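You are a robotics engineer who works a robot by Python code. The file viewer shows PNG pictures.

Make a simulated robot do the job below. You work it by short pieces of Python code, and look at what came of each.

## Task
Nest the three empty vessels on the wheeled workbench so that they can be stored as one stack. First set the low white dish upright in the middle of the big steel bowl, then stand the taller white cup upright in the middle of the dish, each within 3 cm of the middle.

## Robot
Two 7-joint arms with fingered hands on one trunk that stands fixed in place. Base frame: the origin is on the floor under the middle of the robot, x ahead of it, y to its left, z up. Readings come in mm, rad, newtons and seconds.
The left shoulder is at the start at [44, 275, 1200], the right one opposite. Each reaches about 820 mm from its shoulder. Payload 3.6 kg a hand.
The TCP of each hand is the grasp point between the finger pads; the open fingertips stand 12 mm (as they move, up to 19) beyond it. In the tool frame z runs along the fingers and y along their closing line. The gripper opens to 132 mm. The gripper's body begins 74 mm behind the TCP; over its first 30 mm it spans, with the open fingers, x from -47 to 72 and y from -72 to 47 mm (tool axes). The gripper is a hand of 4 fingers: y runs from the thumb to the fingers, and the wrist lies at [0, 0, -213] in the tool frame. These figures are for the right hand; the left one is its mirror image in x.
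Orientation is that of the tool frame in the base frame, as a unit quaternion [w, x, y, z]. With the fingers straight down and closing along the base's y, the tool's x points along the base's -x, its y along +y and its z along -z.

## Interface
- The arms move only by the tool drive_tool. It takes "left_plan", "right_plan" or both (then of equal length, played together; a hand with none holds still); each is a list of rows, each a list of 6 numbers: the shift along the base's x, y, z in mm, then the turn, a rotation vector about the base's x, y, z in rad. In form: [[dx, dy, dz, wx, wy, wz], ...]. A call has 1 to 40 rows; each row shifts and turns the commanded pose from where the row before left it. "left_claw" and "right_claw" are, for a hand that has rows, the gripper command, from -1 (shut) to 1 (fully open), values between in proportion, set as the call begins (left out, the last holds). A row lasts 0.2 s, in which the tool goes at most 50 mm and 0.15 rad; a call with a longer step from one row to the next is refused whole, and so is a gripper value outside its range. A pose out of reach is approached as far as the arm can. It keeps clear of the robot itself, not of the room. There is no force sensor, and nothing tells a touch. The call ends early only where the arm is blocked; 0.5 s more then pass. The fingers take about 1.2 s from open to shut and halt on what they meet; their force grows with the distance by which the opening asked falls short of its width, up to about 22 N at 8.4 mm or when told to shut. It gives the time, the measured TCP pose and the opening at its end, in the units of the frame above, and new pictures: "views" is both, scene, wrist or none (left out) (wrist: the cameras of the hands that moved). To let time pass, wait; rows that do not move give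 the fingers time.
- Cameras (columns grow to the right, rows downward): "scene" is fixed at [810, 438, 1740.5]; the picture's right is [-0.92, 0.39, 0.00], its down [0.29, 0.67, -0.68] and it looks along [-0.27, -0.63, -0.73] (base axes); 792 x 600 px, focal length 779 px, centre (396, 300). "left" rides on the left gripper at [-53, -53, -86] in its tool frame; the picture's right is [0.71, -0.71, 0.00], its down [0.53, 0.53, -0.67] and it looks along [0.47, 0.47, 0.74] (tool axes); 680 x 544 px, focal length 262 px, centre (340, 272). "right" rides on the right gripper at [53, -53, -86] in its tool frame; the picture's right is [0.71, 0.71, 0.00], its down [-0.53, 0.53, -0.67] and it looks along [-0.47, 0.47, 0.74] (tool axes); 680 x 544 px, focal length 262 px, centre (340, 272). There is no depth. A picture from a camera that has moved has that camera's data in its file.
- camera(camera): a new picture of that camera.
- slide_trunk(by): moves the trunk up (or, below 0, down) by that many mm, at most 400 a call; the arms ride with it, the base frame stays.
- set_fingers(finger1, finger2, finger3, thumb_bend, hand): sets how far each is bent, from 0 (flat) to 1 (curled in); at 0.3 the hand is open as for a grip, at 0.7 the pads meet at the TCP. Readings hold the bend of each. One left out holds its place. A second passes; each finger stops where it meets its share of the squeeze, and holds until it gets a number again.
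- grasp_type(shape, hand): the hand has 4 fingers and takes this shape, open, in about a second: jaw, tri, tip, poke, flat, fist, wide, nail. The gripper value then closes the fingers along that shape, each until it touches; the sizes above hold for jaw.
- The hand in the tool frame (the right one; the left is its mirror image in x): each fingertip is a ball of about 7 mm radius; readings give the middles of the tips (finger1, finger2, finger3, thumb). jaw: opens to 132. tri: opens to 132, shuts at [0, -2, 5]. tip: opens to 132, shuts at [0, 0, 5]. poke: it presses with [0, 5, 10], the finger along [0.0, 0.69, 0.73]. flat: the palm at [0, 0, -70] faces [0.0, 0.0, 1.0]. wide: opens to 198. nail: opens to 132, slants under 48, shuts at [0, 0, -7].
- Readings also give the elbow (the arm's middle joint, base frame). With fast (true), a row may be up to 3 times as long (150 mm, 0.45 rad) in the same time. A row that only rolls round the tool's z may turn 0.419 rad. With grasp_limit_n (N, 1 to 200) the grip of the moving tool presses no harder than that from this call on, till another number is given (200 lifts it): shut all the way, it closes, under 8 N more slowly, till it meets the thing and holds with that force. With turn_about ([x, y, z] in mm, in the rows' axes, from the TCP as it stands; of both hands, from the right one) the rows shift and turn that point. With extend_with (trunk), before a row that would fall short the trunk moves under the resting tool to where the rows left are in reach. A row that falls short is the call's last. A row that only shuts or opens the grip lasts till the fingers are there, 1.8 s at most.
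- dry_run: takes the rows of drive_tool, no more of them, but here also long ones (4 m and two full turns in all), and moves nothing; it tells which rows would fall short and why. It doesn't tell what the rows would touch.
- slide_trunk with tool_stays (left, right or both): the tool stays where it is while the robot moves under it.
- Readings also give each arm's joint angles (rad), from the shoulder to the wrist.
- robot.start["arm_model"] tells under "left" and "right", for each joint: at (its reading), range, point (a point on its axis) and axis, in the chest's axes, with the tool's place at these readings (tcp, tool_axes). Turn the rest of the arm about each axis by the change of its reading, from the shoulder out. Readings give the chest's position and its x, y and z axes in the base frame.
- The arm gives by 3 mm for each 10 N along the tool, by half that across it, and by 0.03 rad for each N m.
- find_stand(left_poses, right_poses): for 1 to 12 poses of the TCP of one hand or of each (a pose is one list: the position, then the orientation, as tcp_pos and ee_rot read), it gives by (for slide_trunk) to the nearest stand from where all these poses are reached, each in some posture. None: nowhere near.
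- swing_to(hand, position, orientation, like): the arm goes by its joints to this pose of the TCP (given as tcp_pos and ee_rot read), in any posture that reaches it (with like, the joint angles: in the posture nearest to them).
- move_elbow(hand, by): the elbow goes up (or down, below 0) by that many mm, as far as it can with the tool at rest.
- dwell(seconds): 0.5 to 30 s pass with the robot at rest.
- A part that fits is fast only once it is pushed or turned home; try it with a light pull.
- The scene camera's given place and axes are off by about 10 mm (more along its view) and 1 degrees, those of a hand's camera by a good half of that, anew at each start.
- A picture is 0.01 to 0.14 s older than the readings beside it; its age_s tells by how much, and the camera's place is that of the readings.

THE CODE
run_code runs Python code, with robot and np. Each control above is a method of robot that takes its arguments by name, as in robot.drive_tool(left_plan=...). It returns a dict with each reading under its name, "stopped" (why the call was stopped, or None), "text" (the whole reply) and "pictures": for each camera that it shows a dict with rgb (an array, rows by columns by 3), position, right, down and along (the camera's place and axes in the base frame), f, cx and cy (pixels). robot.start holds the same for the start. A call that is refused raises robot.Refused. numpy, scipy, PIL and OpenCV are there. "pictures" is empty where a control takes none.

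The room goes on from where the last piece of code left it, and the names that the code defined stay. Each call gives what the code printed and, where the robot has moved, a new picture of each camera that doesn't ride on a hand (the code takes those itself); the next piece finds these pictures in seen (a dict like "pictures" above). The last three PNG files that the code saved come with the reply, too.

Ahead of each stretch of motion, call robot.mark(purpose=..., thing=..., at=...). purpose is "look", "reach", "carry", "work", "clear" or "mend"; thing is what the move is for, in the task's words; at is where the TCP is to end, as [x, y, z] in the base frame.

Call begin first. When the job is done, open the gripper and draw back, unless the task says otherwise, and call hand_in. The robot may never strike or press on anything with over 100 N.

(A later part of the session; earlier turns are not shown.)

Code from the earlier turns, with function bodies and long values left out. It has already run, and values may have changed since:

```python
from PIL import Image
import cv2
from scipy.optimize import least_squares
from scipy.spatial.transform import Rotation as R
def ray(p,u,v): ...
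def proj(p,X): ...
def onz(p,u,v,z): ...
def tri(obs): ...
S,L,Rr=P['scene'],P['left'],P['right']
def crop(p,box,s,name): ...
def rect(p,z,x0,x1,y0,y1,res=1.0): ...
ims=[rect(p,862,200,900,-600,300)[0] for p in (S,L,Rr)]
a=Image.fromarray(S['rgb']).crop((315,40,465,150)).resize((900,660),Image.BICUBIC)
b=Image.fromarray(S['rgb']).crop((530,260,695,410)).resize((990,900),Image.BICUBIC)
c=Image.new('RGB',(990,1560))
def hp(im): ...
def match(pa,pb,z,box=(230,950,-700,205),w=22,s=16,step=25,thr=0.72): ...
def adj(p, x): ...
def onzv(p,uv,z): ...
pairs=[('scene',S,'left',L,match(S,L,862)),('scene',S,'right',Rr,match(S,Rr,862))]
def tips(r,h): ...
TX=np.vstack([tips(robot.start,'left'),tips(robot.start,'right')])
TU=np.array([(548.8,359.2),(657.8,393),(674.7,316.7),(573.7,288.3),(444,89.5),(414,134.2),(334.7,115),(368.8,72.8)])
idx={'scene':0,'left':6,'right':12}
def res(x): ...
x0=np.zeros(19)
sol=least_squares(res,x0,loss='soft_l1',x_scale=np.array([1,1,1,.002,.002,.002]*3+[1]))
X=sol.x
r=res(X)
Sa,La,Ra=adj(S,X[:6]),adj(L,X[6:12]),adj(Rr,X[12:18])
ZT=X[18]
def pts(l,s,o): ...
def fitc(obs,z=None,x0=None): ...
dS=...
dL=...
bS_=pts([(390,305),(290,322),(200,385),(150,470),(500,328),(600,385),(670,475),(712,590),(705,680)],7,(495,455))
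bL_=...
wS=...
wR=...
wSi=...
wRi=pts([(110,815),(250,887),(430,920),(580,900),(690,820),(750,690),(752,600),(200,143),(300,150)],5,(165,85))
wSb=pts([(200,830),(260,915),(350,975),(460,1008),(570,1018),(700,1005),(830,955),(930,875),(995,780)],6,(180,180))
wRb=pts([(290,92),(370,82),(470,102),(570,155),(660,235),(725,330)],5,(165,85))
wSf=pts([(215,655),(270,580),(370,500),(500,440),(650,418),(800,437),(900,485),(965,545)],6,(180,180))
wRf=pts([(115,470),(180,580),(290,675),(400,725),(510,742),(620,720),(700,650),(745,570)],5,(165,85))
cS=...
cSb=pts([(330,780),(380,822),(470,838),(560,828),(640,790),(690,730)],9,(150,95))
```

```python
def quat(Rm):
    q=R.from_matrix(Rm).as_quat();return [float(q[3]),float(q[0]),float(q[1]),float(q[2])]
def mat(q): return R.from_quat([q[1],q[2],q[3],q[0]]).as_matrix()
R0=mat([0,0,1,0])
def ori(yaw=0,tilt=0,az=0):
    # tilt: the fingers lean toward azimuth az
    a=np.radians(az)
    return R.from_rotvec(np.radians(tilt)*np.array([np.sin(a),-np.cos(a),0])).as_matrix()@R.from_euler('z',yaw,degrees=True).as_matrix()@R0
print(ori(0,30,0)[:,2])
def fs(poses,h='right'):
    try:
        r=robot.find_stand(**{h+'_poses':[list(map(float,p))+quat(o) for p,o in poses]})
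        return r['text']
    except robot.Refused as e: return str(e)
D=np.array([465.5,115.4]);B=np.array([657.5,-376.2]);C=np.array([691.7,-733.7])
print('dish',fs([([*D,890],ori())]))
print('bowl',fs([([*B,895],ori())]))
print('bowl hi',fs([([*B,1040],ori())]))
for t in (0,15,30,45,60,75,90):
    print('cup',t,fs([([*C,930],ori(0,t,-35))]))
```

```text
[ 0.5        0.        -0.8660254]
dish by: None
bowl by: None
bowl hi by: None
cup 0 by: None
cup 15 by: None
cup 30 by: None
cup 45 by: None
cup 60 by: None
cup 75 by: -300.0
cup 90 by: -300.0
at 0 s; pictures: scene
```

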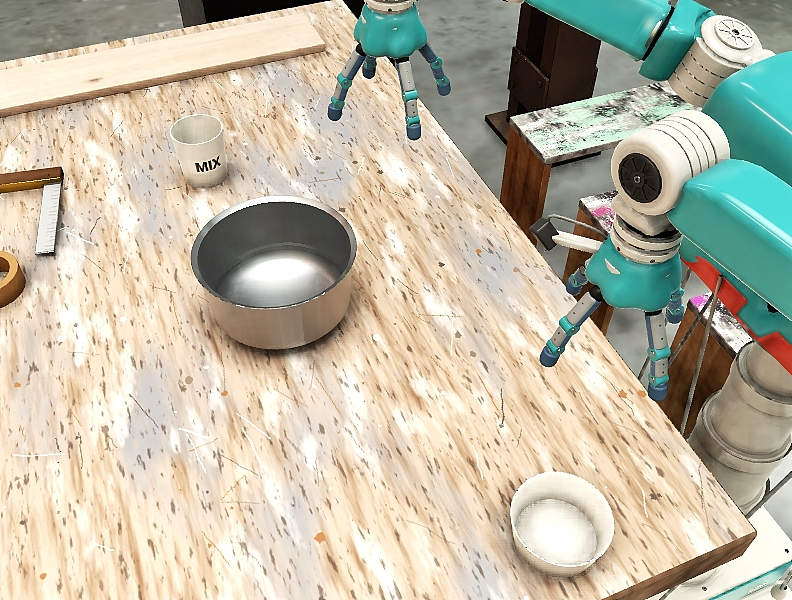

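```python
AM=robot.start['arm_model']
def fk(q,h='right',full=False):
    m=AM[h];T=np.eye(4);pts_=[]
    for i in range(7):
        a=np.array(m['axis'][i]);a=a/np.linalg.norm(a);p=np.array(m['point'][i])
        Ri=R.from_rotvec(a*(q[i]-m['at'][i])).as_matrix()
        Ti=np.eye(4);Ti[:3,:3]=Ri;Ti[:3,3]=p-Ri@p
        pts_.append(T[:3,:3]@p+T[:3,3])
        T=T@Ti
    pos=T[:3,:3]@np.array(m['tcp'])+T[:3,3];Rm=T[:3,:3]@np.array(m['tool_axes']).T
    return (pos,Rm,np.array(pts_)) if full else (pos,Rm)
CP=np.array(robot.start['chest position']);CA=np.array(robot.start['chest axes']).T
p,Rm,pp=fk(AM['right']['at'],full=True);print(CP+CA@p,(CA@Rm).round(3));print((CP+pp@CA.T).round())
q=list(AM['right']['at'])
for e in (0.035,0.2,0.4,0.6,0.8,1.0):
    q[3]=e;pp=fk(q,full=True)[2];print(e,np.linalg.norm(pp[5]-pp[1]))
for t in (0,5,10,15,20,25,30,40):
    print(t,'dish',fs([([*D,890],ori(0,t,43))]),'bowl',fs([([*B,895],ori(0,t,-9))]),'hi',fs([([*B,1030],ori(0,t,-9))]),'both',fs([([*B,895],ori(0,t,-9)),([*B,1030],ori(0,t,-9))]))
for z in (700,800,900,1000,1100,1200):
    print(z,[(x,fs([([x,-275,z],ori())])[4:]) for x in range(560,720,15)])
```

```text
[ 490.17753 -342.8     1206.66741] [[-1. -0. -0.]
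 [-0.  1.  0.]
 [ 0.  0. -1.]]
[[  23. -214. 1174.]
 [  43. -276. 1195.]
 [ 105. -341. 1220.]
 [ 266. -474. 1291.]
 [ 348. -449. 1336.]
 [ 490. -343. 1420.]
 [ 490. -343. 1365.]]
0.035 600.8909349905236
0.2 602.7916699736054
0.4 599.6078368612914
0.6 590.4426152788674
0.8 575.3880428280966
1.0 554.5953641710951
0 dish by: None bowl by: None hi by: None both by: None
5 dish by: None bowl by: None hi by: None both by: None
10 dish by: None bowl by: -200.0 hi by: None both by: None
15 dish by: 100.0 bowl by: -200.0 hi by: 0.0 both by: None
20 dish by: 0.0 bowl by: -200.0 hi by: 0.0 both by: -100.0
25 dish by: 0.0 bowl by: -200.0 hi by: 0.0 both by: -100.0
30 dish by: 0.0 bowl by: -200.0 hi by: 0.0 both by: -100.0
40 dish by: 0.0 bowl by: -100.0 hi by: 0.0 both by: -100.0
700 [(560, '-300.0'), (575, '-300.0'), (590, '-400.0'), (605, '-400.0'), (620, '-400.0'), (635, '-400.0'), (650, '-400.0'), (665, '-400.0'), (680, '-400.0'), (695, 'None'), (710, 'None')]
800 [(560, '-300.0'), (575, '-300.0'), (590, '-300.0'), (605, '-300.0'), (620, '-300.0'), (635, '-300.0'), (650, '-300.0'), (665, 'None'), (680, 'None'), (695, 'None'), (710, 'None')]
900 [(560, '-100.0'), (575, '-100.0'), (590, '-100.0'), (605, '-100.0'), (620, '-100.0'), (635, 'None'), (650, 'None'), (665, 'None'), (680, 'None'), (695, 'None'), (710, 'None')]
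1000 [(560, '0.0'), (575, '0.0'), (590, '0.0'), (605, '0.0'), (620, 'None'), (635, 'None'), (650, 'None'), (665, 'None'), (680, 'None'), (695, 'None'), (710, 'None')]
1100 [(560, '100.0'), (575, '100.0'), (590, '100.0'), (605, '100.0'), (620, 'None'), (635, 'None'), (650, 'None'), (665, 'None'), (680, 'None'), (695, 'None'), (710, 'None')]
1200 [(560, '200.0'), (575, '200.0'), (590, '200.0'), (605, '200.0'), (620, 'None'), (635, 'None'), (650, 'None'), (665, 'None'), (680, 'None'), (695, 'None'), (710, 'None')]
at 0 s; pictures: scene
```

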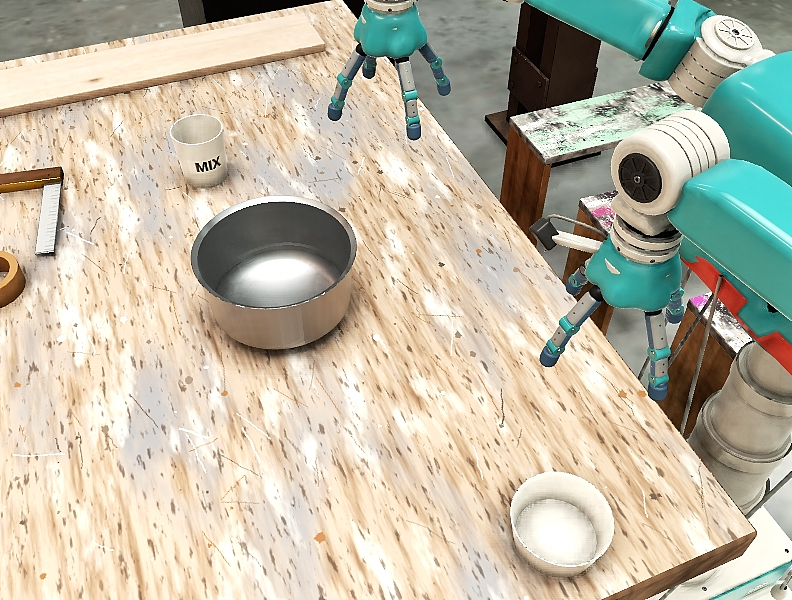

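```python
st=robot.start
def rows_to(p0,Ra_,wps):
    rows=[];p=np.array(p0,float);Rm=Ra_
    for q,Rq in wps:
        q=np.array(q,float)
        rows.append([*map(float,q-p),*map(float,R.from_matrix(Rq@Rm.T).as_rotvec())]);p=q;Rm=Rq
    return rows
def dry(wps,h='right',s=None):
    s=s or st
    try:
        r=robot.dry_run(**{h+'_plan':rows_to(s[h+'_tcp_pos'],mat(s[h+'_ee_rot']),wps)});return r
    except robot.Refused as e: return {'text':str(e)}
r=dry([([640,-276,982],ori())]);print({k:v for k,v in r.items() if k!='pictures'})
for x in (610,620,630,636,645): print(x,dry([([x,-276,982],ori())])['text'])
for t in (0,10,15,20):
    for yaw in (0,45,90):
        print(t,yaw,dry([([465,-100,960],ori(yaw/2,t/2,43)),([*D,890],ori(yaw,t,43))])['text'])
```

```text
{'stopped': None, 'text': 'every row is in reach\nright fingertips at the last pose, as now bent (base frame): [[567.0, -275.0, 978.0], [639.0, -203.0, 978.0], [711.0, -275.0, 978.0], [639.0, -348.0, 978.0]]', 'every row is in reach': '', 'right fingertips at the last pose, as now bent (base frame)': [[567.0, -275.0, 978.0], [639.0, -203.0, 978.0], [711.0, -275.0, 978.0], [639.0, -348.0, 978.0]]}
610 every row is in reach
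right fingertips at the last pose, as now bent (base frame): [[537.0, -275.0, 978.0], [609.0, -203.0, 978.0], [681.0, -275.0, 978.0], [609.0, -348.0, 978.0]]
620 every row is in reach
right fingertips at the last pose, as now bent (base frame): [[547.0, -275.0, 978.0], [619.0, -203.0, 978.0], [691.0, -275.0, 978.0], [619.0, -348.0, 978.0]]
630 every row is in reach
right fingertips at the last pose, as now bent (base frame): [[557.0, -275.0, 978.0], [629.0, -203.0, 978.0], [701.0, -275.0, 978.0], [629.0, -348.0, 978.0]]
636 every row is in reach
right fingertips at the last pose, as now bent (base frame): [[563.0, -275.0, 978.0], [635.0, -203.0, 978.0], [707.0, -275.0, 978.0], [635.0, -348.0, 978.0]]
645 every row is in reach
right fingertips at the last pose, as now bent (base frame): [[572.0, -275.0, 978.0], [644.0, -203.0, 978.0], [716.0, -275.0, 978.0], [644.0, -348.0, 978.0]]
0 0 right hand would fall short: row 2 (row 2: the arm would meet the other arm; short by 130.0 mm and 0.0 rad; no clear posture reaches the last pose from here; it does with the tool turned by [0.262, 0.0, 0.0] rad about the base axes; with extend_with the robot looks for a place from which the rows are in reach)
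right fingertips at the last pose, as now bent (base frame): [[393.0, 116.0, 886.0], [465.0, 188.0, 886.0], [537.0, 116.0, 886.0], [465.0, 43.0, 886.0]]
0 45 right hand would fall short: row 2 (row 2: the arm would meet the other arm; short by 130.0 mm and 0.227 rad; no clear posture reaches the last pose from here; it does with the tool turned by [0.262, 0.0, 0.0] rad about the base axes; with extend_with the robot looks for a place from which the rows are in reach)
right fingertips at the last pose, as now bent (base frame): [[414.0, 65.0, 886.0], [414.0, 167.0, 886.0], [515.0, 167.0, 886.0], [516.0, 64.0, 886.0]]
0 90 right hand would fall short: row 2 (row 2: the arm would meet the other arm; short by 129.0 mm and 0.436 rad; no clear posture reaches the last pose from here; it does with the tool turned by [0.0, -0.262, 0.0] rad about the base axes; with extend_with the robot looks for a place from which the rows are in reach)
right fingertips at the last pose, as now bent (base frame): [[465.0, 44.0, 886.0], [393.0, 116.0, 886.0], [465.0, 188.0, 886.0], [538.0, 116.0, 886.0]]
10 0 right hand would fall short: row 2 (row 2: the arm would meet the other arm; short by 155.0 mm and 0.052 rad; another posture of the arm reaches the last pose; with extend_with the robot looks for a place from which the rows are in reach)
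right fingertips at the last pose, as now bent (base frame): [[394.0, 117.0, 877.0], [465.0, 188.0, 895.0], [537.0, 116.0, 895.0], [466.0, 44.0, 877.0]]
10 45 right hand would fall short: row 2 (row 2: the arm would meet the other arm; short by 157.0 mm and 0.279 rad; another posture of the arm reaches the last pose; with extend_with the robot looks for a place from which the rows are in reach)
right fingertips at the last pose, as now bent (base frame): [[415.0, 66.0, 874.0], [414.0, 168.0, 886.0], [515.0, 167.0, 899.0], [517.0, 65.0, 886.0]]
10 90 right hand would fall short: row 2 (row 2: the arm would meet the other arm; short by 158.0 mm and 0.541 rad; another posture of the arm reaches the last pose; with extend_with the robot looks for a place from which the rows are in reach)
right fingertips at the last pose, as now bent (base frame): [[466.0, 45.0, 878.0], [394.0, 117.0, 877.0], [465.0, 188.0, 895.0], [538.0, 116.0, 895.0]]
15 0 right hand would fall short: row 2 (row 2: the arm would meet the other arm; short by 154.0 mm and 0.105 rad; another posture of the arm reaches the last pose; with extend_with the robot looks for a place from which the rows are in reach)
right fingertips at the last pose, as now bent (base frame): [[395.0, 118.0, 873.0], [464.0, 188.0, 899.0], [536.0, 116.0, 900.0], [467.0, 45.0, 873.0]]
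15 45 right hand would fall short: row 2 (row 2: the arm would meet the other arm; short by 155.0 mm and 0.279 rad; another posture of the arm reaches the last pose; with extend_with the robot looks for a place from which the rows are in reach)
right fingertips at the last pose, as now bent (base frame): [[416.0, 68.0, 868.0], [415.0, 168.0, 886.0], [515.0, 166.0, 905.0], [517.0, 65.0, 887.0]]
15 90 right hand would fall short: row 2 (row 2: the arm would meet the other arm; short by 157.0 mm and 0.541 rad; another posture of the arm reaches the last pose; with extend_with the robot looks for a place from which the rows are in reach)
right fingertips at the last pose, as now bent (base frame): [[467.0, 46.0, 873.0], [395.0, 118.0, 873.0], [464.0, 188.0, 899.0], [537.0, 116.0, 900.0]]
20 0 right hand would fall short: row 2 (row 2: the arm would meet the other arm; short by 148.0 mm and 0.122 rad; another posture of the arm reaches the last pose; with extend_with the robot looks for a place from which the rows are in reach)
right fingertips at the last pose, as now bent (base frame): [[396.0, 119.0, 868.0], [464.0, 187.0, 903.0], [536.0, 115.0, 904.0], [468.0, 46.0, 869.0]]
20 45 right hand would fall short: row 2 (row 2: the arm would meet the other arm; short by 150.0 mm and 0.297 rad; another posture of the arm reaches the last pose; with extend_with the robot looks for a place from which the rows are in reach)
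right fingertips at the last pose, as now bent (base frame): [[418.0, 69.0, 862.0], [415.0, 168.0, 885.0], [514.0, 165.0, 911.0], [517.0, 65.0, 887.0]]
20 90 right hand would fall short: row 2 (row 2: the arm would meet the other arm; short by 153.0 mm and 0.541 rad; another posture of the arm reaches the last pose; with extend_with the robot looks for a place from which the rows are in reach)
right fingertips at the last pose, as now bent (base frame): [[468.0, 47.0, 869.0], [396.0, 119.0, 868.0], [464.0, 187.0, 903.0], [536.0, 115.0, 905.0]]
at 0 s; pictures: scene
```

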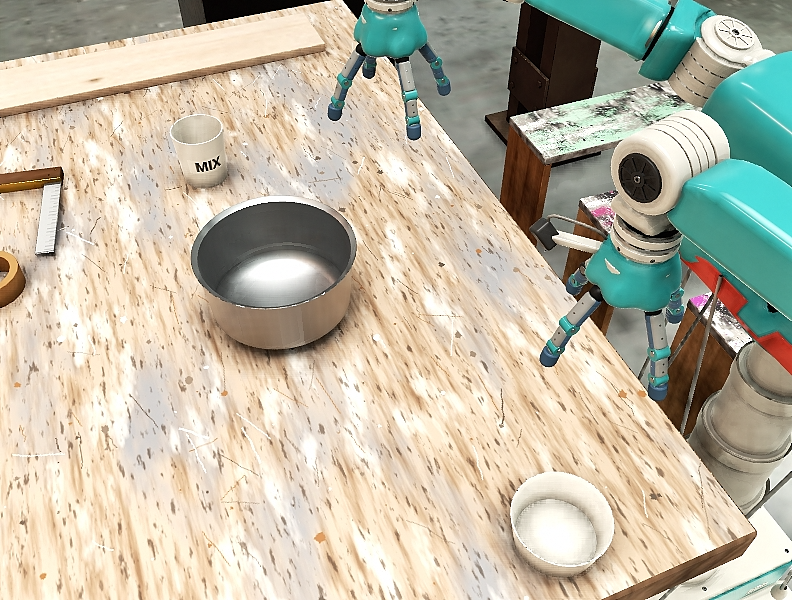

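```python
def dry2(wr,wl,s=None):
    s=s or st
    try:
        r=robot.dry_run(right_plan=rows_to(s['right_tcp_pos'],mat(s['right_ee_rot']),wr),left_plan=rows_to(s['left_tcp_pos'],mat(s['left_ee_rot']),wl));return r['text'].split('\n')[0]
    except robot.Refused as e: return str(e)
def d1(wps,s=None): return dry(wps,s=s)['text'].split('\n')[0]
for x in (650,660,680,700,750): print(x,d1([([x,-276,982],ori())]))
LP=([330,400,1200],ori(0))
for t in (0,5,10,15):
    for yaw in (-90,-45,0,45,90):
        print(t,yaw,dry2([([465,-100,1000],ori(yaw/2,t/2,43)),([*D,890],ori(yaw,t,43))],[LP,LP]))
for t in (0,5,10,15):
    print('bowl',t,d1([([*B,1030],ori(0,t,-9)),([*B,892],ori(0,t,-9))]))
for t in (30,40,45,50,55,60):
    print('cup',t,d1([([600,-620,1030],ori(0,t,-35)),([*C,948],ori(0,t,-35))]))
```

```text
650 every row is in reach
660 right hand would fall short: row 1 (row 1: the arm is stretched; short by 17.0 mm and 0.0 rad; no clear posture reaches the last pose from here; it does with the tool turned by [0.0, -0.262, 0.0] rad about the base axes; with extend_with the robot looks for a place from which the rows are in reach)
680 right hand would fall short: row 1 (row 1: the arm is stretched; short by 50.0 mm and 0.0 rad; no clear posture reaches the last pose from here; it does with the tool turned by [0.0, -0.524, 0.0] rad about the base axes; with extend_with the robot looks for a place from which the rows are in reach)
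700 right hand would fall short: row 1 (row 1: the arm is stretched; short by 79.0 mm and 0.0 rad; no clear posture reaches the last pose from here; it does with the tool turned by [0.0, -0.524, 0.0] rad about the base axes; with extend_with the robot looks for a place from which the rows are in reach)
750 right hand would fall short: row 1 (row 1: the arm is stretched; short by 148.0 mm and 0.0 rad; no clear posture reaches the last pose from here; with extend_with the robot looks for a place from which the rows are in reach)
0 -90 right hand would fall short: row 2 (row 2: joint 3, 7 at its end (1 is at the shoulder); short by 193.0 mm and 0.646 rad; no clear posture reaches the last pose from here; it does with the tool turned by [0.262, 0.0, 0.0] rad about the base axes; with extend_with the robot looks for a place from which the rows are in reach)
0 -45 right hand would fall short: row 2 (row 2: the arm would meet the robot's body; short by 142.0 mm and 0.227 rad; no clear posture reaches the last pose from here; it does with the tool turned by [0.262, 0.0, 0.0] rad about the base axes; with extend_with the robot looks for a place from which the rows are in reach)
0 0 right hand would fall short: row 2 (row 2: the arm would meet the robot's body; short by 12.0 mm and 0.0 rad; no clear posture reaches the last pose from here; it does with the tool turned by [0.262, 0.0, 0.0] rad about the base axes; with extend_with the robot looks for a place from which the rows are in reach)
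0 45 right hand would fall short: row 2 (row 2: the arm would meet the robot's body; short by 12.0 mm and 0.017 rad; no clear posture reaches the last pose from here; it does with the tool turned by [0.262, 0.0, 0.0] rad about the base axes; with extend_with the robot looks for a place from which the rows are in reach)
0 90 right hand would fall short: row 2 (row 2: the arm would meet the robot's body; short by 8.0 mm and 0.035 rad; no clear posture reaches the last pose from here; it does with the tool turned by [0.0, -0.262, 0.0] rad about the base axes; with extend_with the robot looks for a place from which the rows are in reach)
5 -90 right hand would fall short: row 2 (row 2: joint 3, 7 at its end (1 is at the shoulder); short by 192.0 mm and 0.646 rad; another posture of the arm reaches the last pose; with extend_with the robot looks for a place from which the rows are in reach)
5 -45 right hand would fall short: row 2 (row 2: the arm would meet the robot's body; short by 139.0 mm and 0.227 rad; another posture of the arm reaches the last pose; with extend_with the robot looks for a place from which the rows are in reach)
5 0 every row is in reach
5 45 every row is in reach
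5 90 every row is in reach
10 -90 right hand would fall short: row 2 (row 2: joint 3, 7 at its end (1 is at the shoulder); short by 182.0 mm and 0.611 rad; another posture of the arm reaches the last pose; with extend_with the robot looks for a place from which the rows are in reach)
10 -45 right hand would fall short: row 2 (row 2: the arm would meet the robot's body; short by 137.0 mm and 0.227 rad; another posture of the arm reaches the last pose; with extend_with the robot looks for a place from which the rows are in reach)
10 0 every row is in reach
10 45 every row is in reach
10 90 every row is in reach
15 -90 right hand would fall short: row 2 (row 2: the arm would meet the robot's body; short by 171.0 mm and 0.576 rad; another posture of the arm reaches the last pose; with extend_with the robot looks for a place from which the rows are in reach)
15 -45 right hand would fall short: row 2 (row 2: the arm would meet the robot's body; short by 134.0 mm and 0.227 rad; another posture of the arm reaches the last pose; with extend_with the robot looks for a place from which the rows are in reach)
15 0 every row is in reach
15 45 every row is in reach
15 90 every row is in reach
bowl 0 right hand would fall short: row 1, 2 (row 1: the arm is stretched; short by 29.0 mm and 0.0 rad; the last pose is in reach with the trunk moved by -200.0 mm; with extend_with the robot looks for a place from which the rows are in reach)
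bowl 5 right hand would fall short: row 2 (row 2: the arm is stretched; short by 23.0 mm and 0.0 rad; the last pose is in reach with the trunk moved by -50.0 mm; with extend_with the robot looks for a place from which the rows are in reach)
bowl 10 every row is in reach
bowl 15 every row is in reach
cup 30 right hand would fall short: row 2 (row 2: the arm is stretched; short by 98.0 mm and 0.0 rad; no clear posture reaches the last pose from here; with extend_with the robot looks for a place from which the rows are in reach)
cup 40 right hand would fall short: row 2 (row 2: the arm is stretched; short by 62.0 mm and 0.0 rad; no clear posture reaches the last pose from here; with extend_with the robot looks for a place from which the rows are in reach)
cup 45 right hand would fall short: row 2 (row 2: the arm is stretched; short by 48.0 mm and 0.0 rad; no clear posture reaches the last pose from here; with extend_with the robot looks for a place from which the rows are in reach)
cup 50 right hand would fall short: row 2 (row 2: the arm is stretched; short by 35.0 mm and 0.0 rad; no clear posture reaches the last pose from here; with extend_with the robot looks for a place from which the rows are in reach)
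cup 55 right hand would fall short: row 2 (row 2: the arm is stretched; short by 26.0 mm and 0.0 rad; the last pose is in reach with the trunk moved by -150.0 mm; with extend_with the robot looks for a place from which the rows are in reach)
cup 60 right hand would fall short: row 2 (row 2: the arm is stretched; short by 18.0 mm and 0.0 rad; the last pose is in reach with the trunk moved by -100.0 mm; with extend_with the robot looks for a place from which the rows are in reach)
at 0 s; pictures: scene
```

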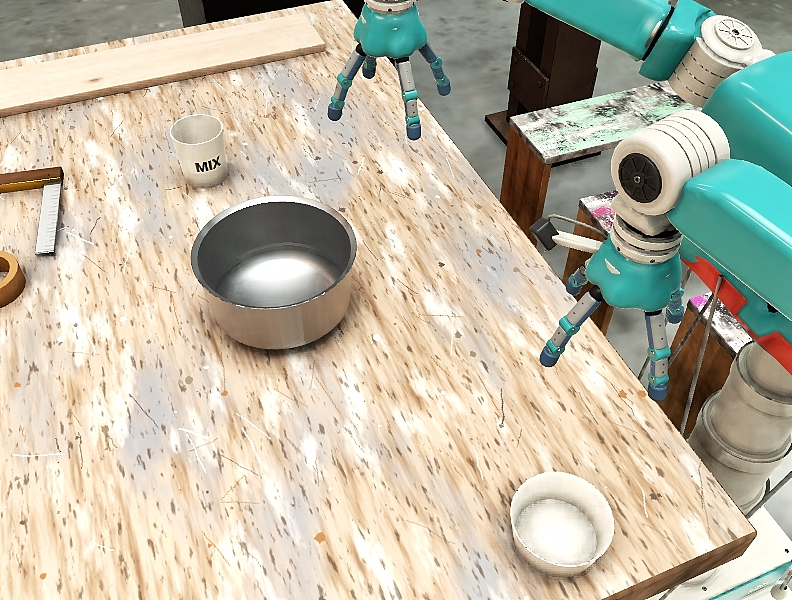

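```python
def ony(p,u,v,y):
    o,d=ray(p,u,v);return o+d*(y-o[1])/d[1]
tl=np.array(st['left_tcp_pos']);tr=np.array(st['right_tcp_pos'])
for n,(u,v),off in (('base',(397,857),0),('j1',(259,1079),8),('j2',(176,1199),7),('tipc',(113,1255),0)):
    print('L +x',n,(ony(Sa,530+u/6,260+(v-660)/6,tl[1]+off)-tl).round())
for n,(u,v),off in (('j1',(884,872),8),('j2',(888,964),7),('tipc',(868,1000),0)):
    print('L -x',n,(ony(Sa,530+u/6,260+(v-660)/6,tl[1]+off)-tl).round())
for n,(u,v),off in (('base',(275,60),0),('j1',(188,258),8),('j2',(147,385),7),('tipc',(118,450),0)):
    print('R +x',n,(ony(Sa,315+u/6,40+v/6,tr[1]+off)-tr).round())
for n,(u,v),off in (('j1',(732,142),8),('j2',(768,244),7),('tipc',(774,297),0)):
    print('R -x',n,(ony(Sa,315+u/6,40+v/6,tr[1]+off)-tr).round())
print(proj(Sa,L['position']))
crop(S,(515,100,715,410),4,'a.png')
```

```text
L +x base [39.  0. 77.]
L +x j1 [62.  8. 44.]
L +x j2 [72.  7. 18.]
L +x tipc [76.  0. -3.]
L -x j1 [-56.   8.  43.]
L -x j2 [-66.   7.  15.]
L -x tipc [-74.   0.  -4.]
R +x base [37. -0. 73.]
R +x j1 [59.  8. 39.]
R +x j2 [69.  7. 12.]
R +x tipc [74. -0. -6.]
R -x j1 [-59.   8.  39.]
R -x j2 [-69.   7.  12.]
R -x tipc [-75.  -0.  -6.]
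[555.78510804 251.52731896]
at 0 s; pictures: a.png
```

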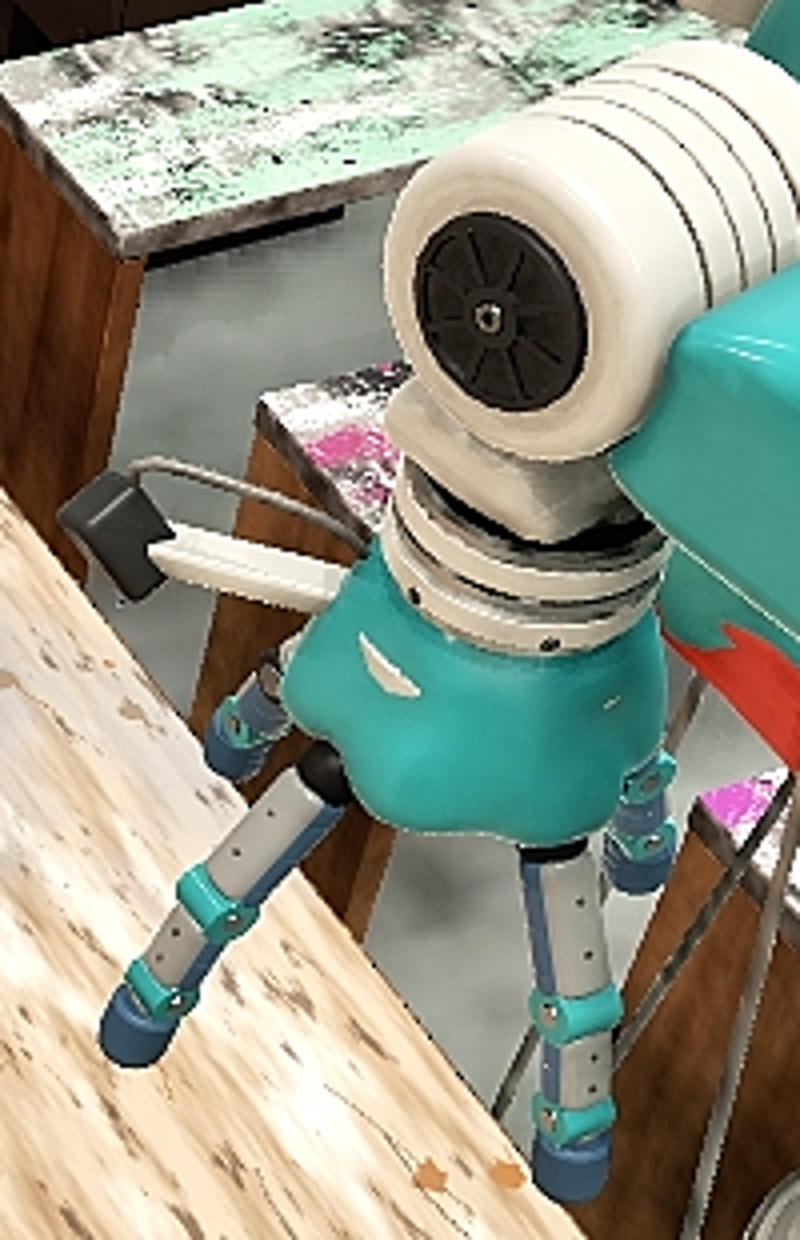

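```python
from scipy.spatial.transform import Slerp
from scipy.interpolate import CubicSpline, PchipInterpolator
def ease(n):
    t=np.linspace(0,1,n+1);v=np.minimum(1,np.minimum((t[:-1]+t[1:])/2,1-(t[:-1]+t[1:])/2)/0.22+0.12)
    s=np.r_[0,np.cumsum(v)];return s/s[-1]
def bez(cps,s):
    c=[np.array(p,float) for p in cps]
    while len(c)>1:c=[a*(1-s)+b*s for a,b in zip(c[:-1],c[1:])]
    return c[0]
def path(cps,o0,o1,n,oe=1.0,os=0.0):
    # Bezier path by arc length; o = (yaw,tilt,az)
    u=np.linspace(0,1,400);Q=np.array([bez(cps,s) for s in u]);l=np.r_[0,np.cumsum(np.linalg.norm(np.diff(Q,axis=0),axis=1))]+u*1e-6;l/=l[-1]
    out=[]
    for s in ease(n)[1:]:
        k=np.clip((s-os)/(oe-os),0,1)
        out.append((bez(cps,np.interp(s,l,u)),ori(*(np.array(o0,float)*(1-k)+np.array(o1,float)*k))))
    return out
def mk(wps,h='right'):
    rows=rows_to(st[h+'_tcp_pos'],mat(st[h+'_ee_rot']),wps);a=np.array(rows)
    print(h,len(rows),'max step',np.linalg.norm(a[:,:3],axis=1).max().round(1),np.linalg.norm(a[:,3:],axis=1).max().round(3))
    return rows
def show(r):
    global st
    st={**st,**{k:v for k,v in r.items() if k not in('pictures',)}}
    print(r['text'])
def save(p,name,s=2):
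    im=Image.fromarray(p['rgb']);im.resize((im.width*s,im.height*s),Image.LANCZOS).save(name)
oD=(170,12,35);G=np.array([*D,896.]);pre=G+[-6,-4,95]
n=26
wr=path([st['right_tcp_pos'],[490,-60,1130],[462,100,1080],pre],(0,0,35),oD,n)
wl=path([st['left_tcp_pos'],[400,250,1165],[370,390,1170]],(0,0,0),(0,0,0),18);wl+= [wl[-1]]*(n-18)
rr,rl=mk(wr),mk(wl,'left')
t=robot.dry_run(right_plan=rr+[[6,4,-95,0,0,0]],left_plan=rl+[[0]*6])['text'];print(t)
if t.startswith('every'):
    robot.mark(purpose='reach',thing='low white dish',at=[float(v) for v in G])
    show(robot.grasp_type(shape='wide',hand='right'))
    r=robot.drive_tool(right_plan=rr,left_plan=rl,right_claw=0.68,views='both');show(r)
    R1=r['pictures']['right'];st1=dict(st);save(R1,'a.png')
```

```text
right 26 max step 24.2 0.138
left 26 max step 22.4 0.003
every row is in reach
left fingertips at the last pose, as now bent (base frame): [[442.0, 390.0, 1167.0], [369.0, 463.0, 1167.0], [296.0, 390.0, 1167.0], [369.0, 317.0, 1167.0]]
right fingertips at the last pose, as now bent (base frame): [[536.0, 103.0, 902.0], [454.0, 46.0, 881.0], [396.0, 130.0, 881.0], [477.0, 188.0, 903.0]]
time: 0.9
left_tcp_pos: [415.8, 58.3, 1152.7]
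left_ee_rot: [-0.001, -0.001, 1.0, 0.0]
left_grip_width: 132.1
left_shape: jaw
left_bend: [0.3, 0.3, 0.3, 0.3]
left_fingertips: [[-73.4, 0.1, 4.5], [-0.3, 72.4, 5.6], [72.3, 0.1, 6.1], [0.5, -73.3, 4.6]]
left_joint angles: [1.941, 0.696, -1.309, 1.597, -1.138, 1.651, -0.234]
left_elbow: [322.8, 329.2, 1332.9]
right_tcp_pos: [492.7, -343.4, 1205.2]
right_ee_rot: [0.0, 0.0, 1.0, 0.0]
right_grip_width: 192.2
right_shape: wide
right_bend: [0.0, 0.0, 0.0, 0.02]
right_fingertips: [[104.2, -0.2, -16.4], [-0.2, 104.5, -16.9], [-103.6, 0.4, -16.7], [-0.3, -103.5, -17.8]]
right_joint angles: [1.676, 1.154, -1.03, 1.351, -1.361, 2.012, 2.21]
right_elbow: [269.4, -477.6, 1289.4]
trunk travel left (down, up): [-450.0, 226.0]
chest position: [4.2, 0.3, 1172.8]
chest axes: [[0.9998, 0.0, -0.0219], [0.0, 1.0, 0.0], [0.0219, 0.0, 0.9998]]
time: 7.2
left_tcp_pos: [368.7, 391.2, 1173.6]
left_ee_rot: [-0.001, -0.001, 1.0, 0.0]
left_grip_width: 132.1
left_shape: jaw
left_bend: [0.3, 0.3, 0.3, 0.3]
left_fingertips: [[-73.4, 0.1, 4.5], [-0.3, 72.4, 5.6], [72.3, 0.1, 6.1], [0.5, -73.3, 4.6]]
left_joint angles: [1.707, 1.637, -1.199, 1.918, -1.119, 1.824, -0.846]
left_elbow: [140.7, 549.9, 1305.1]
right_tcp_pos: [460.4, 112.7, 991.6]
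right_ee_rot: [-0.068, 0.991, -0.086, 0.079]
right_grip_width: 166.9
right_shape: wide
right_bend: [0.13, 0.13, 0.13, 0.07]
right_fingertips: [[90.3, -0.3, -5.7], [-0.2, 90.2, -5.4], [-89.8, 0.0, -5.9], [0.0, -89.8, -6.5]]
right_joint angles: [1.716, 0.159, -1.344, 1.229, -1.621, 1.365, 0.023]
right_elbow: [345.6, -192.1, 1213.9]
left joints allow a turn about the tool's z of: [2.094, -3.84]
right joints allow a turn about the tool's z of: [2.967, -2.967]
trunk travel left (down, up): [-450.0, 226.0]
chest position: [5.4, 0.1, 1172.6]
chest axes: [[0.9998, 0.0, -0.0219], [0.0, 1.0, 0.0], [0.0219, 0.0, 0.9998]]
at 7 s; pictures: scene, a.png
```

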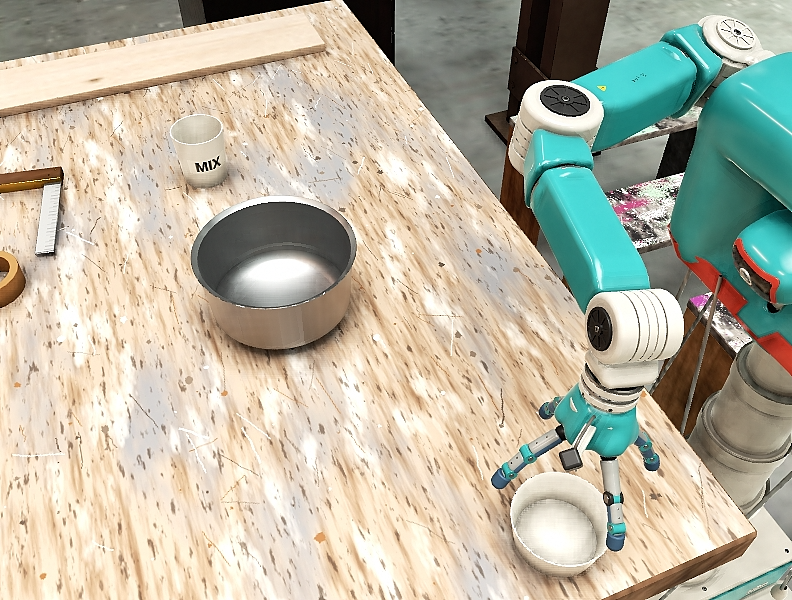

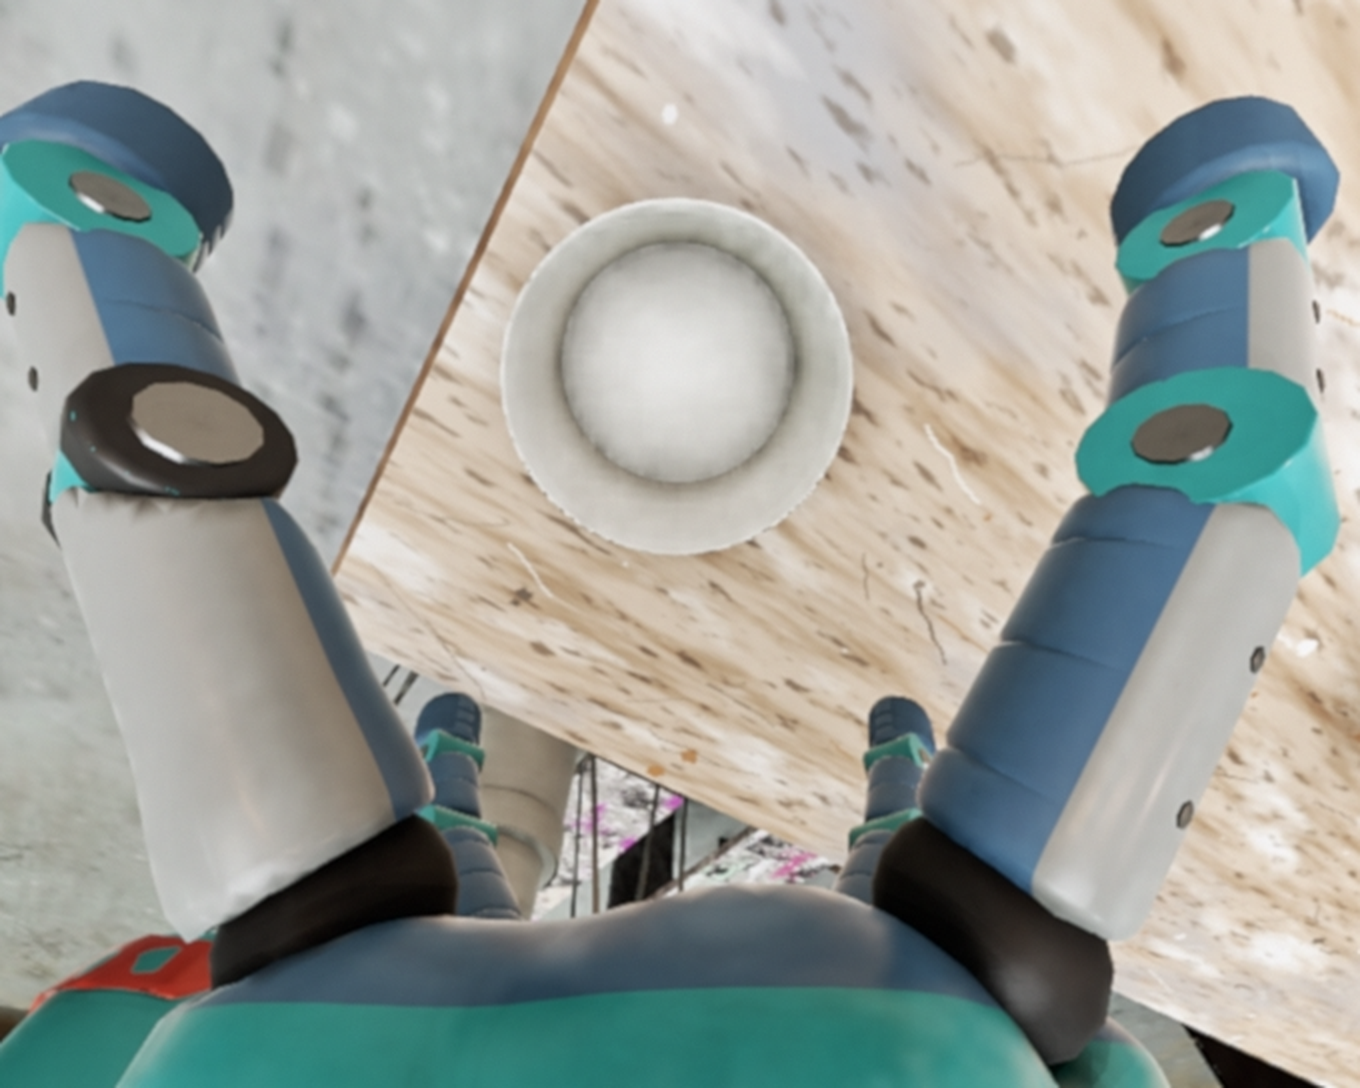

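```python
S1=seen['scene']
pairs.append(('scene',S,'right',R1,match(S,R1,860,step=15)));pairs.append(('left',L,'right',R1,match(L,R1,860,step=15)))
print([len(p[4]) for p in pairs])
sol=least_squares(res,X,loss='soft_l1',x_scale=np.array([1,1,1,.002,.002,.002]*3+[1]))
X=sol.x;print(X.round(4));r=res(X);print(np.median(abs(r)),np.percentile(abs(r),90),r[-34:].round(1))
Sa,La,Ra=adj(S,X[:6]),adj(L,X[6:12]),adj(Rr,X[12:18]);ZT=X[18];R1a=adj(R1,X[12:18])
dR=pts([(680,197),(600,213),(535,272),(501,370),(520,462),(580,526),(680,555),(770,530),(832,462),(854,370),(828,280),(765,218)],2,(0,0))
print('dish rim',fitc([(Sa,dS),(La,dL),(R1a,dR)]),fitc([(R1a,dR)],z=908.7))
print('bowl rim',fitc([(Sa,wS),(Ra,wR)]))
print('cup base',fitc([(Sa,cSb)],z=ZT+2))
print(proj(Sa,tips(st,'right')).round(1))
crop(S1,(480,380,680,590),5,'a.png')
```

```text
[49, 290, 385, 154]
[-7.852000e+00 -2.988800e+00 -7.097600e+00 -3.100000e-03  2.200000e-03
 -5.200000e-03 -6.360000e+00 -5.060200e+00 -7.176200e+00 -1.120000e-02
 -9.000000e-03  1.940000e-02  2.844200e+00 -2.150200e+00  4.558000e-01
  1.600000e-03 -2.400000e-03 -3.700000e-03  8.597202e+02]
0.1354547503773631 0.7250451906464274 [ 1.8  0.4 -1.4 -1.2 -2.2  0.6  1.4  0.3 -3.   0.6 -1.2 -1.4  0.5 -1.2
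 -0.9  0.4 -1.3 -0.5 -0.7 -0.3  0.2 -0.4 -1.8 -1.4 -1.4 -1.6 -1.3  2.8
  0.8 -0.6  0.1  0.2 -0.3 -0.5]
dish rim (array([466.4, 116. ,  60.4, 908.2]), np.float64(0.46)) (array([466.5, 116.2,  60.6]), np.float64(0.38))
bowl rim (array([ 656.4, -376.8,  117.7,  979.5]), np.float64(0.72))
cup base (array([ 689.4, -735.3,   37.5]), np.float64(0.21))
[[501.5 482.7]
 [546.9 414. ]
 [651.1 463.9]
 [615.8 541.7]]
at 7 s; pictures: a.png
```

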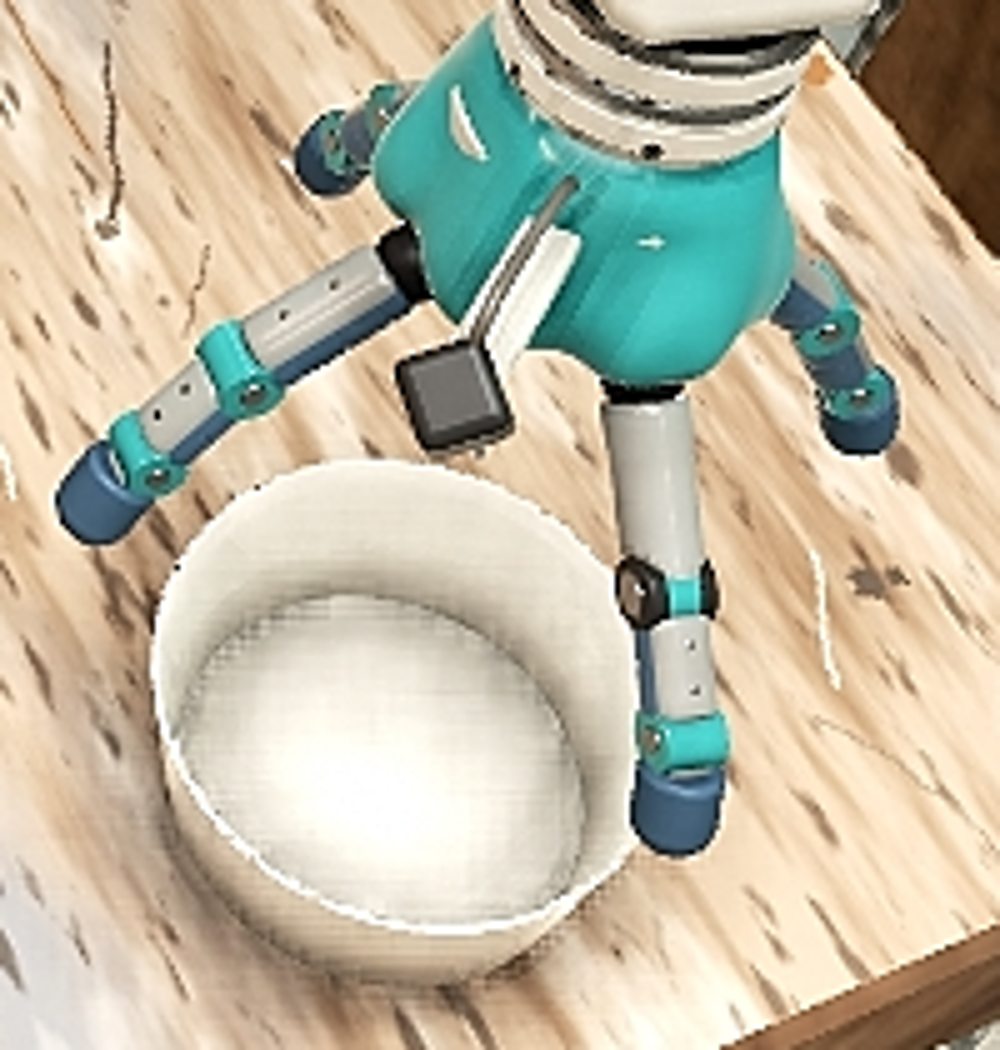

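```python
D=np.array([466.4,116.]);B=np.array([656.8,-376.6])
G=np.array([467.3,116.6,896.])
wr=path([st['right_tcp_pos'],G],oD,oD,7)
r=robot.drive_tool(right_plan=mk(wr));print(r['stopped'],r['right_tcp_pos'])
r=robot.drive_tool(right_plan=[[0]*6],right_claw=-1,grasp_limit_n=12,views='both');show(r)
R2=r['pictures']['right'];st2=dict(st);save(R2,'a.png');crop(r['pictures']['scene'],(470,410,680,600),5,'b.png')
print(tips(st,'right').round())
```

```text
right 7 max step 16.3 0.003
None [464.9, 115.7, 895.3]
time: 11.5
left_tcp_pos: [368.8, 391.3, 1173.5]
left_ee_rot: [-0.001, -0.001, 1.0, 0.0]
left_grip_width: 132.1
left_shape: jaw
left_bend: [0.3, 0.3, 0.3, 0.3]
left_fingertips: [[-73.4, 0.1, 4.5], [-0.3, 72.4, 5.6], [72.3, 0.1, 6.1], [0.5, -73.3, 4.6]]
left_joint angles: [1.707, 1.637, -1.199, 1.918, -1.119, 1.824, -0.846]
left_elbow: [140.7, 549.9, 1305.1]
right_tcp_pos: [464.7, 115.8, 895.3]
right_ee_rot: [-0.067, 0.991, -0.086, 0.082]
right_grip_width: 112.2
right_shape: wide
right_bend: [0.37, 0.38, 0.37, 0.35]
right_fingertips: [[61.4, -1.0, 4.8], [-0.3, 59.9, 4.5], [-61.3, -0.4, 6.7], [0.1, -65.1, 5.6]]
right_joint angles: [1.578, 0.072, -1.459, 1.141, -1.728, 1.225, 0.014]
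right_elbow: [340.8, -178.9, 1159.2]
right joints allow a turn about the tool's z of: [3.142, -2.967]
trunk travel left (down, up): [-450.0, 226.0]
chest position: [5.5, 0.2, 1172.6]
chest axes: [[0.9998, 0.0, -0.022], [0.0, 1.0, -0.0001], [0.022, 0.0001, 0.9998]]
[[525. 106. 900.]
 [456.  58. 882.]
 [406. 128. 880.]
 [476. 180. 899.]]
at 12 s; pictures: scene, a.png, b.png
```

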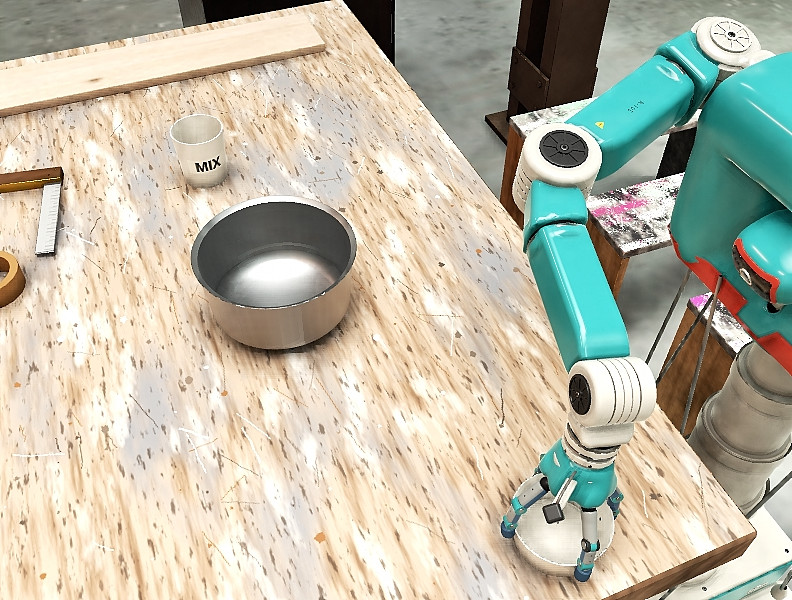

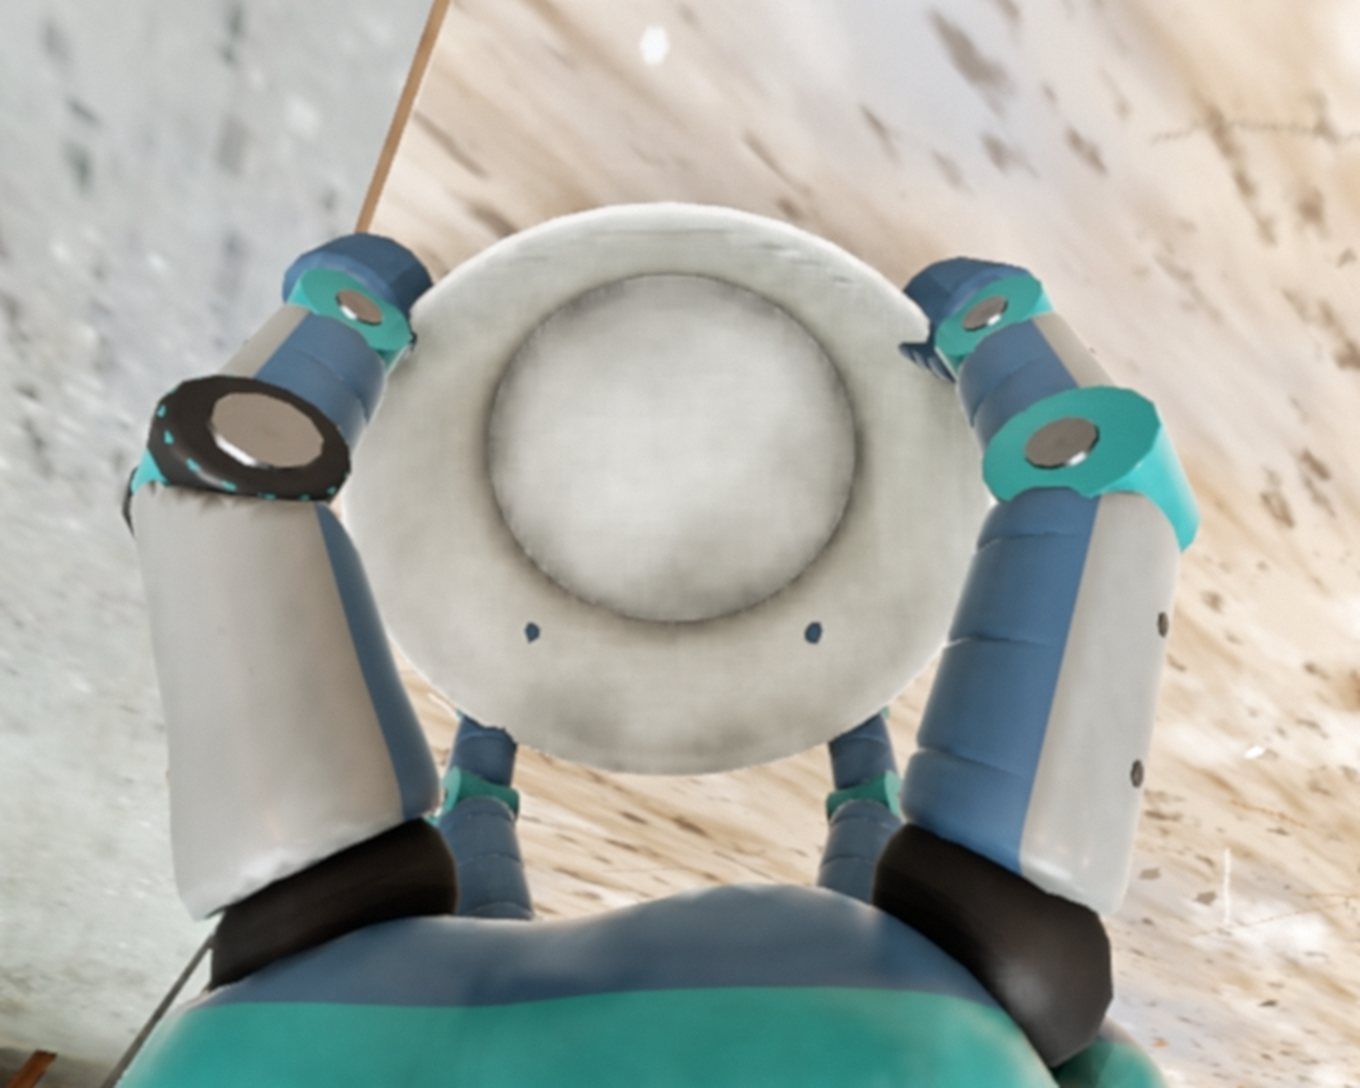

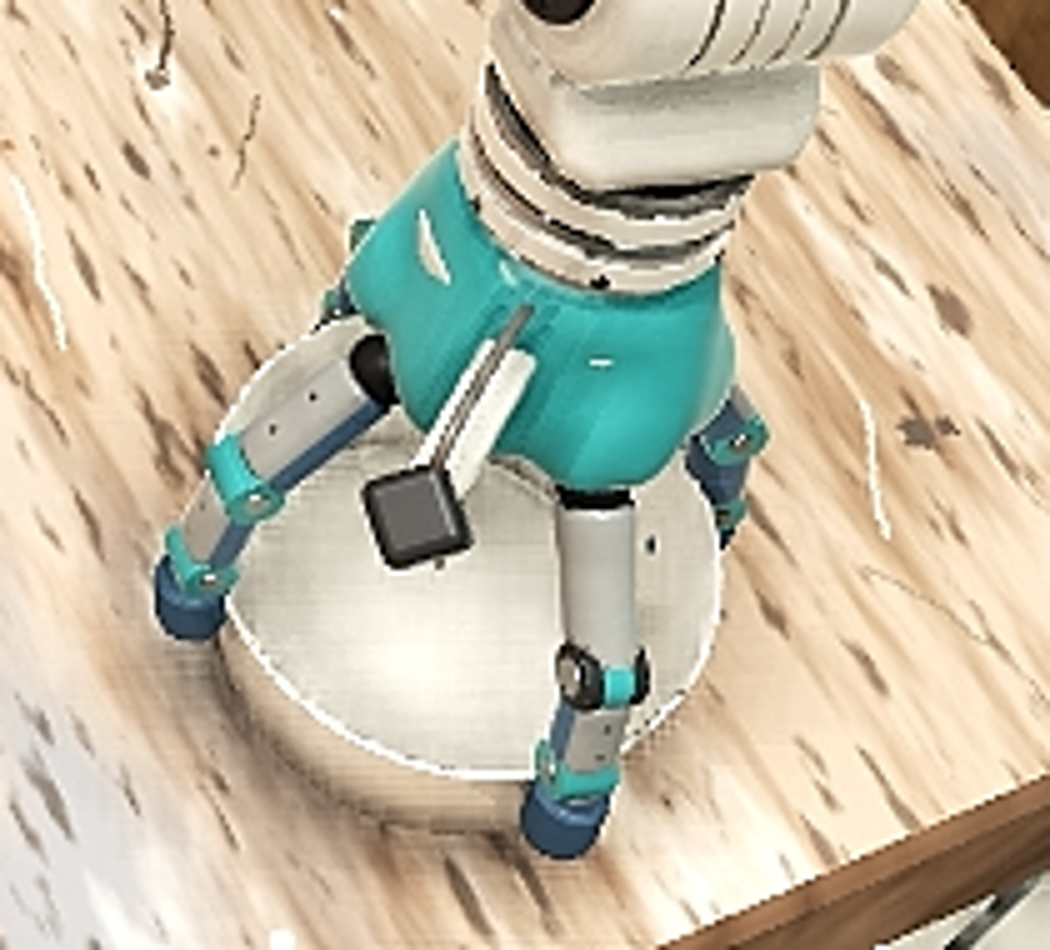

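```python
oB=(126,12,-9)
p0=np.array(st['right_tcp_pos'])
top=np.array([B[0]-1.5,B[1],1032.])
wr=path([p0,p0+[0,0,130],[480,40,1060],[600,-200,1060],top],oD,oB,24,os=0.06)
for p,_ in wr: print(p.round(),np.linalg.norm(p[:2]-B).round(),end=' | ')
rr=mk(wr)
t=robot.dry_run(right_plan=rr+[[0,0,-135,0,0,0]])['text'];print(t)
if t.startswith('every'):
    robot.mark(purpose='carry',thing='low white dish',at=[float(B[0]),float(B[1]),898.])
    r=robot.drive_tool(right_plan=rr,views='both');show(r)
    R3=r['pictures']['right'];S3=r['pictures']['scene'];st3=dict(st);save(R3,'a.png');crop(S3,(160,110,400,360),4,'b.png')
```

```text
[465. 116. 902.] 528.0 | [465. 115. 914.] 528.0 | [465. 113. 932.] 526.0 | [467. 107. 956.] 519.0 | [472.  93. 982.] 505.0 | [ 479.   72. 1003.] 483.0 | [ 488.   47. 1018.] 456.0 | [ 499.   20. 1029.] 427.0 | [ 510.   -7. 1036.] 397.0 | [ 521.  -35. 1041.] 367.0 | [ 533.  -63. 1045.] 337.0 | [ 545.  -92. 1047.] 306.0 | [ 557. -120. 1049.] 275.0 | [ 569. -149. 1049.] 245.0 | [ 580. -177. 1049.] 214.0 | [ 592. -205. 1048.] 183.0 | [ 603. -234. 1047.] 152.0 | [ 615. -262. 1045.] 122.0 | [ 625. -291. 1043.] 91.0 | [ 636. -319. 1040.] 61.0 | [ 644. -342. 1037.] 37.0 | [ 650. -359. 1035.] 19.0 | [ 653. -370. 1033.] 7.0 | [ 655. -377. 1032.] 2.0 | right 24 max step 30.7 0.041
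every row is in reach
right fingertips at the last pose, as now bent (base frame): [[692.0, -425.0, 902.0], [610.0, -411.0, 885.0], [623.0, -327.0, 883.0], [709.0, -338.0, 903.0]]
time: 17.0
left_tcp_pos: [368.9, 391.1, 1173.6]
left_ee_rot: [-0.001, -0.001, 1.0, 0.0]
left_grip_width: 132.1
left_shape: jaw
left_bend: [0.3, 0.3, 0.3, 0.3]
left_fingertips: [[-73.4, 0.1, 4.5], [-0.3, 72.4, 5.6], [72.3, 0.1, 6.1], [0.5, -73.3, 4.6]]
left_joint angles: [1.707, 1.637, -1.199, 1.918, -1.119, 1.824, -0.846]
left_elbow: [140.7, 549.9, 1305.1]
right_tcp_pos: [655.5, -377.6, 1034.6]
right_ee_rot: [-0.032, 0.885, -0.453, 0.097]
right_grip_width: 108.4
right_shape: wide
right_bend: [0.38, 0.38, 0.38, 0.37]
right_fingertips: [[58.8, -0.5, 5.2], [-0.3, 59.9, 4.5], [-59.6, -0.5, 6.2], [0.4, -63.0, 5.2]]
right_joint angles: [1.536, 0.859, -1.314, 0.789, -1.55, 1.438, -0.375]
right_elbow: [323.4, -414.5, 1224.2]
right joints allow a turn about the tool's z of: [3.316, -2.618]
trunk travel left (down, up): [-450.0, 226.0]
chest position: [5.5, 0.1, 1172.6]
chest axes: [[0.9998, 0.0, -0.022], [0.0, 1.0, 0.0], [0.022, 0.0, 0.9998]]
at 17 s; pictures: scene, a.png, b.png
```

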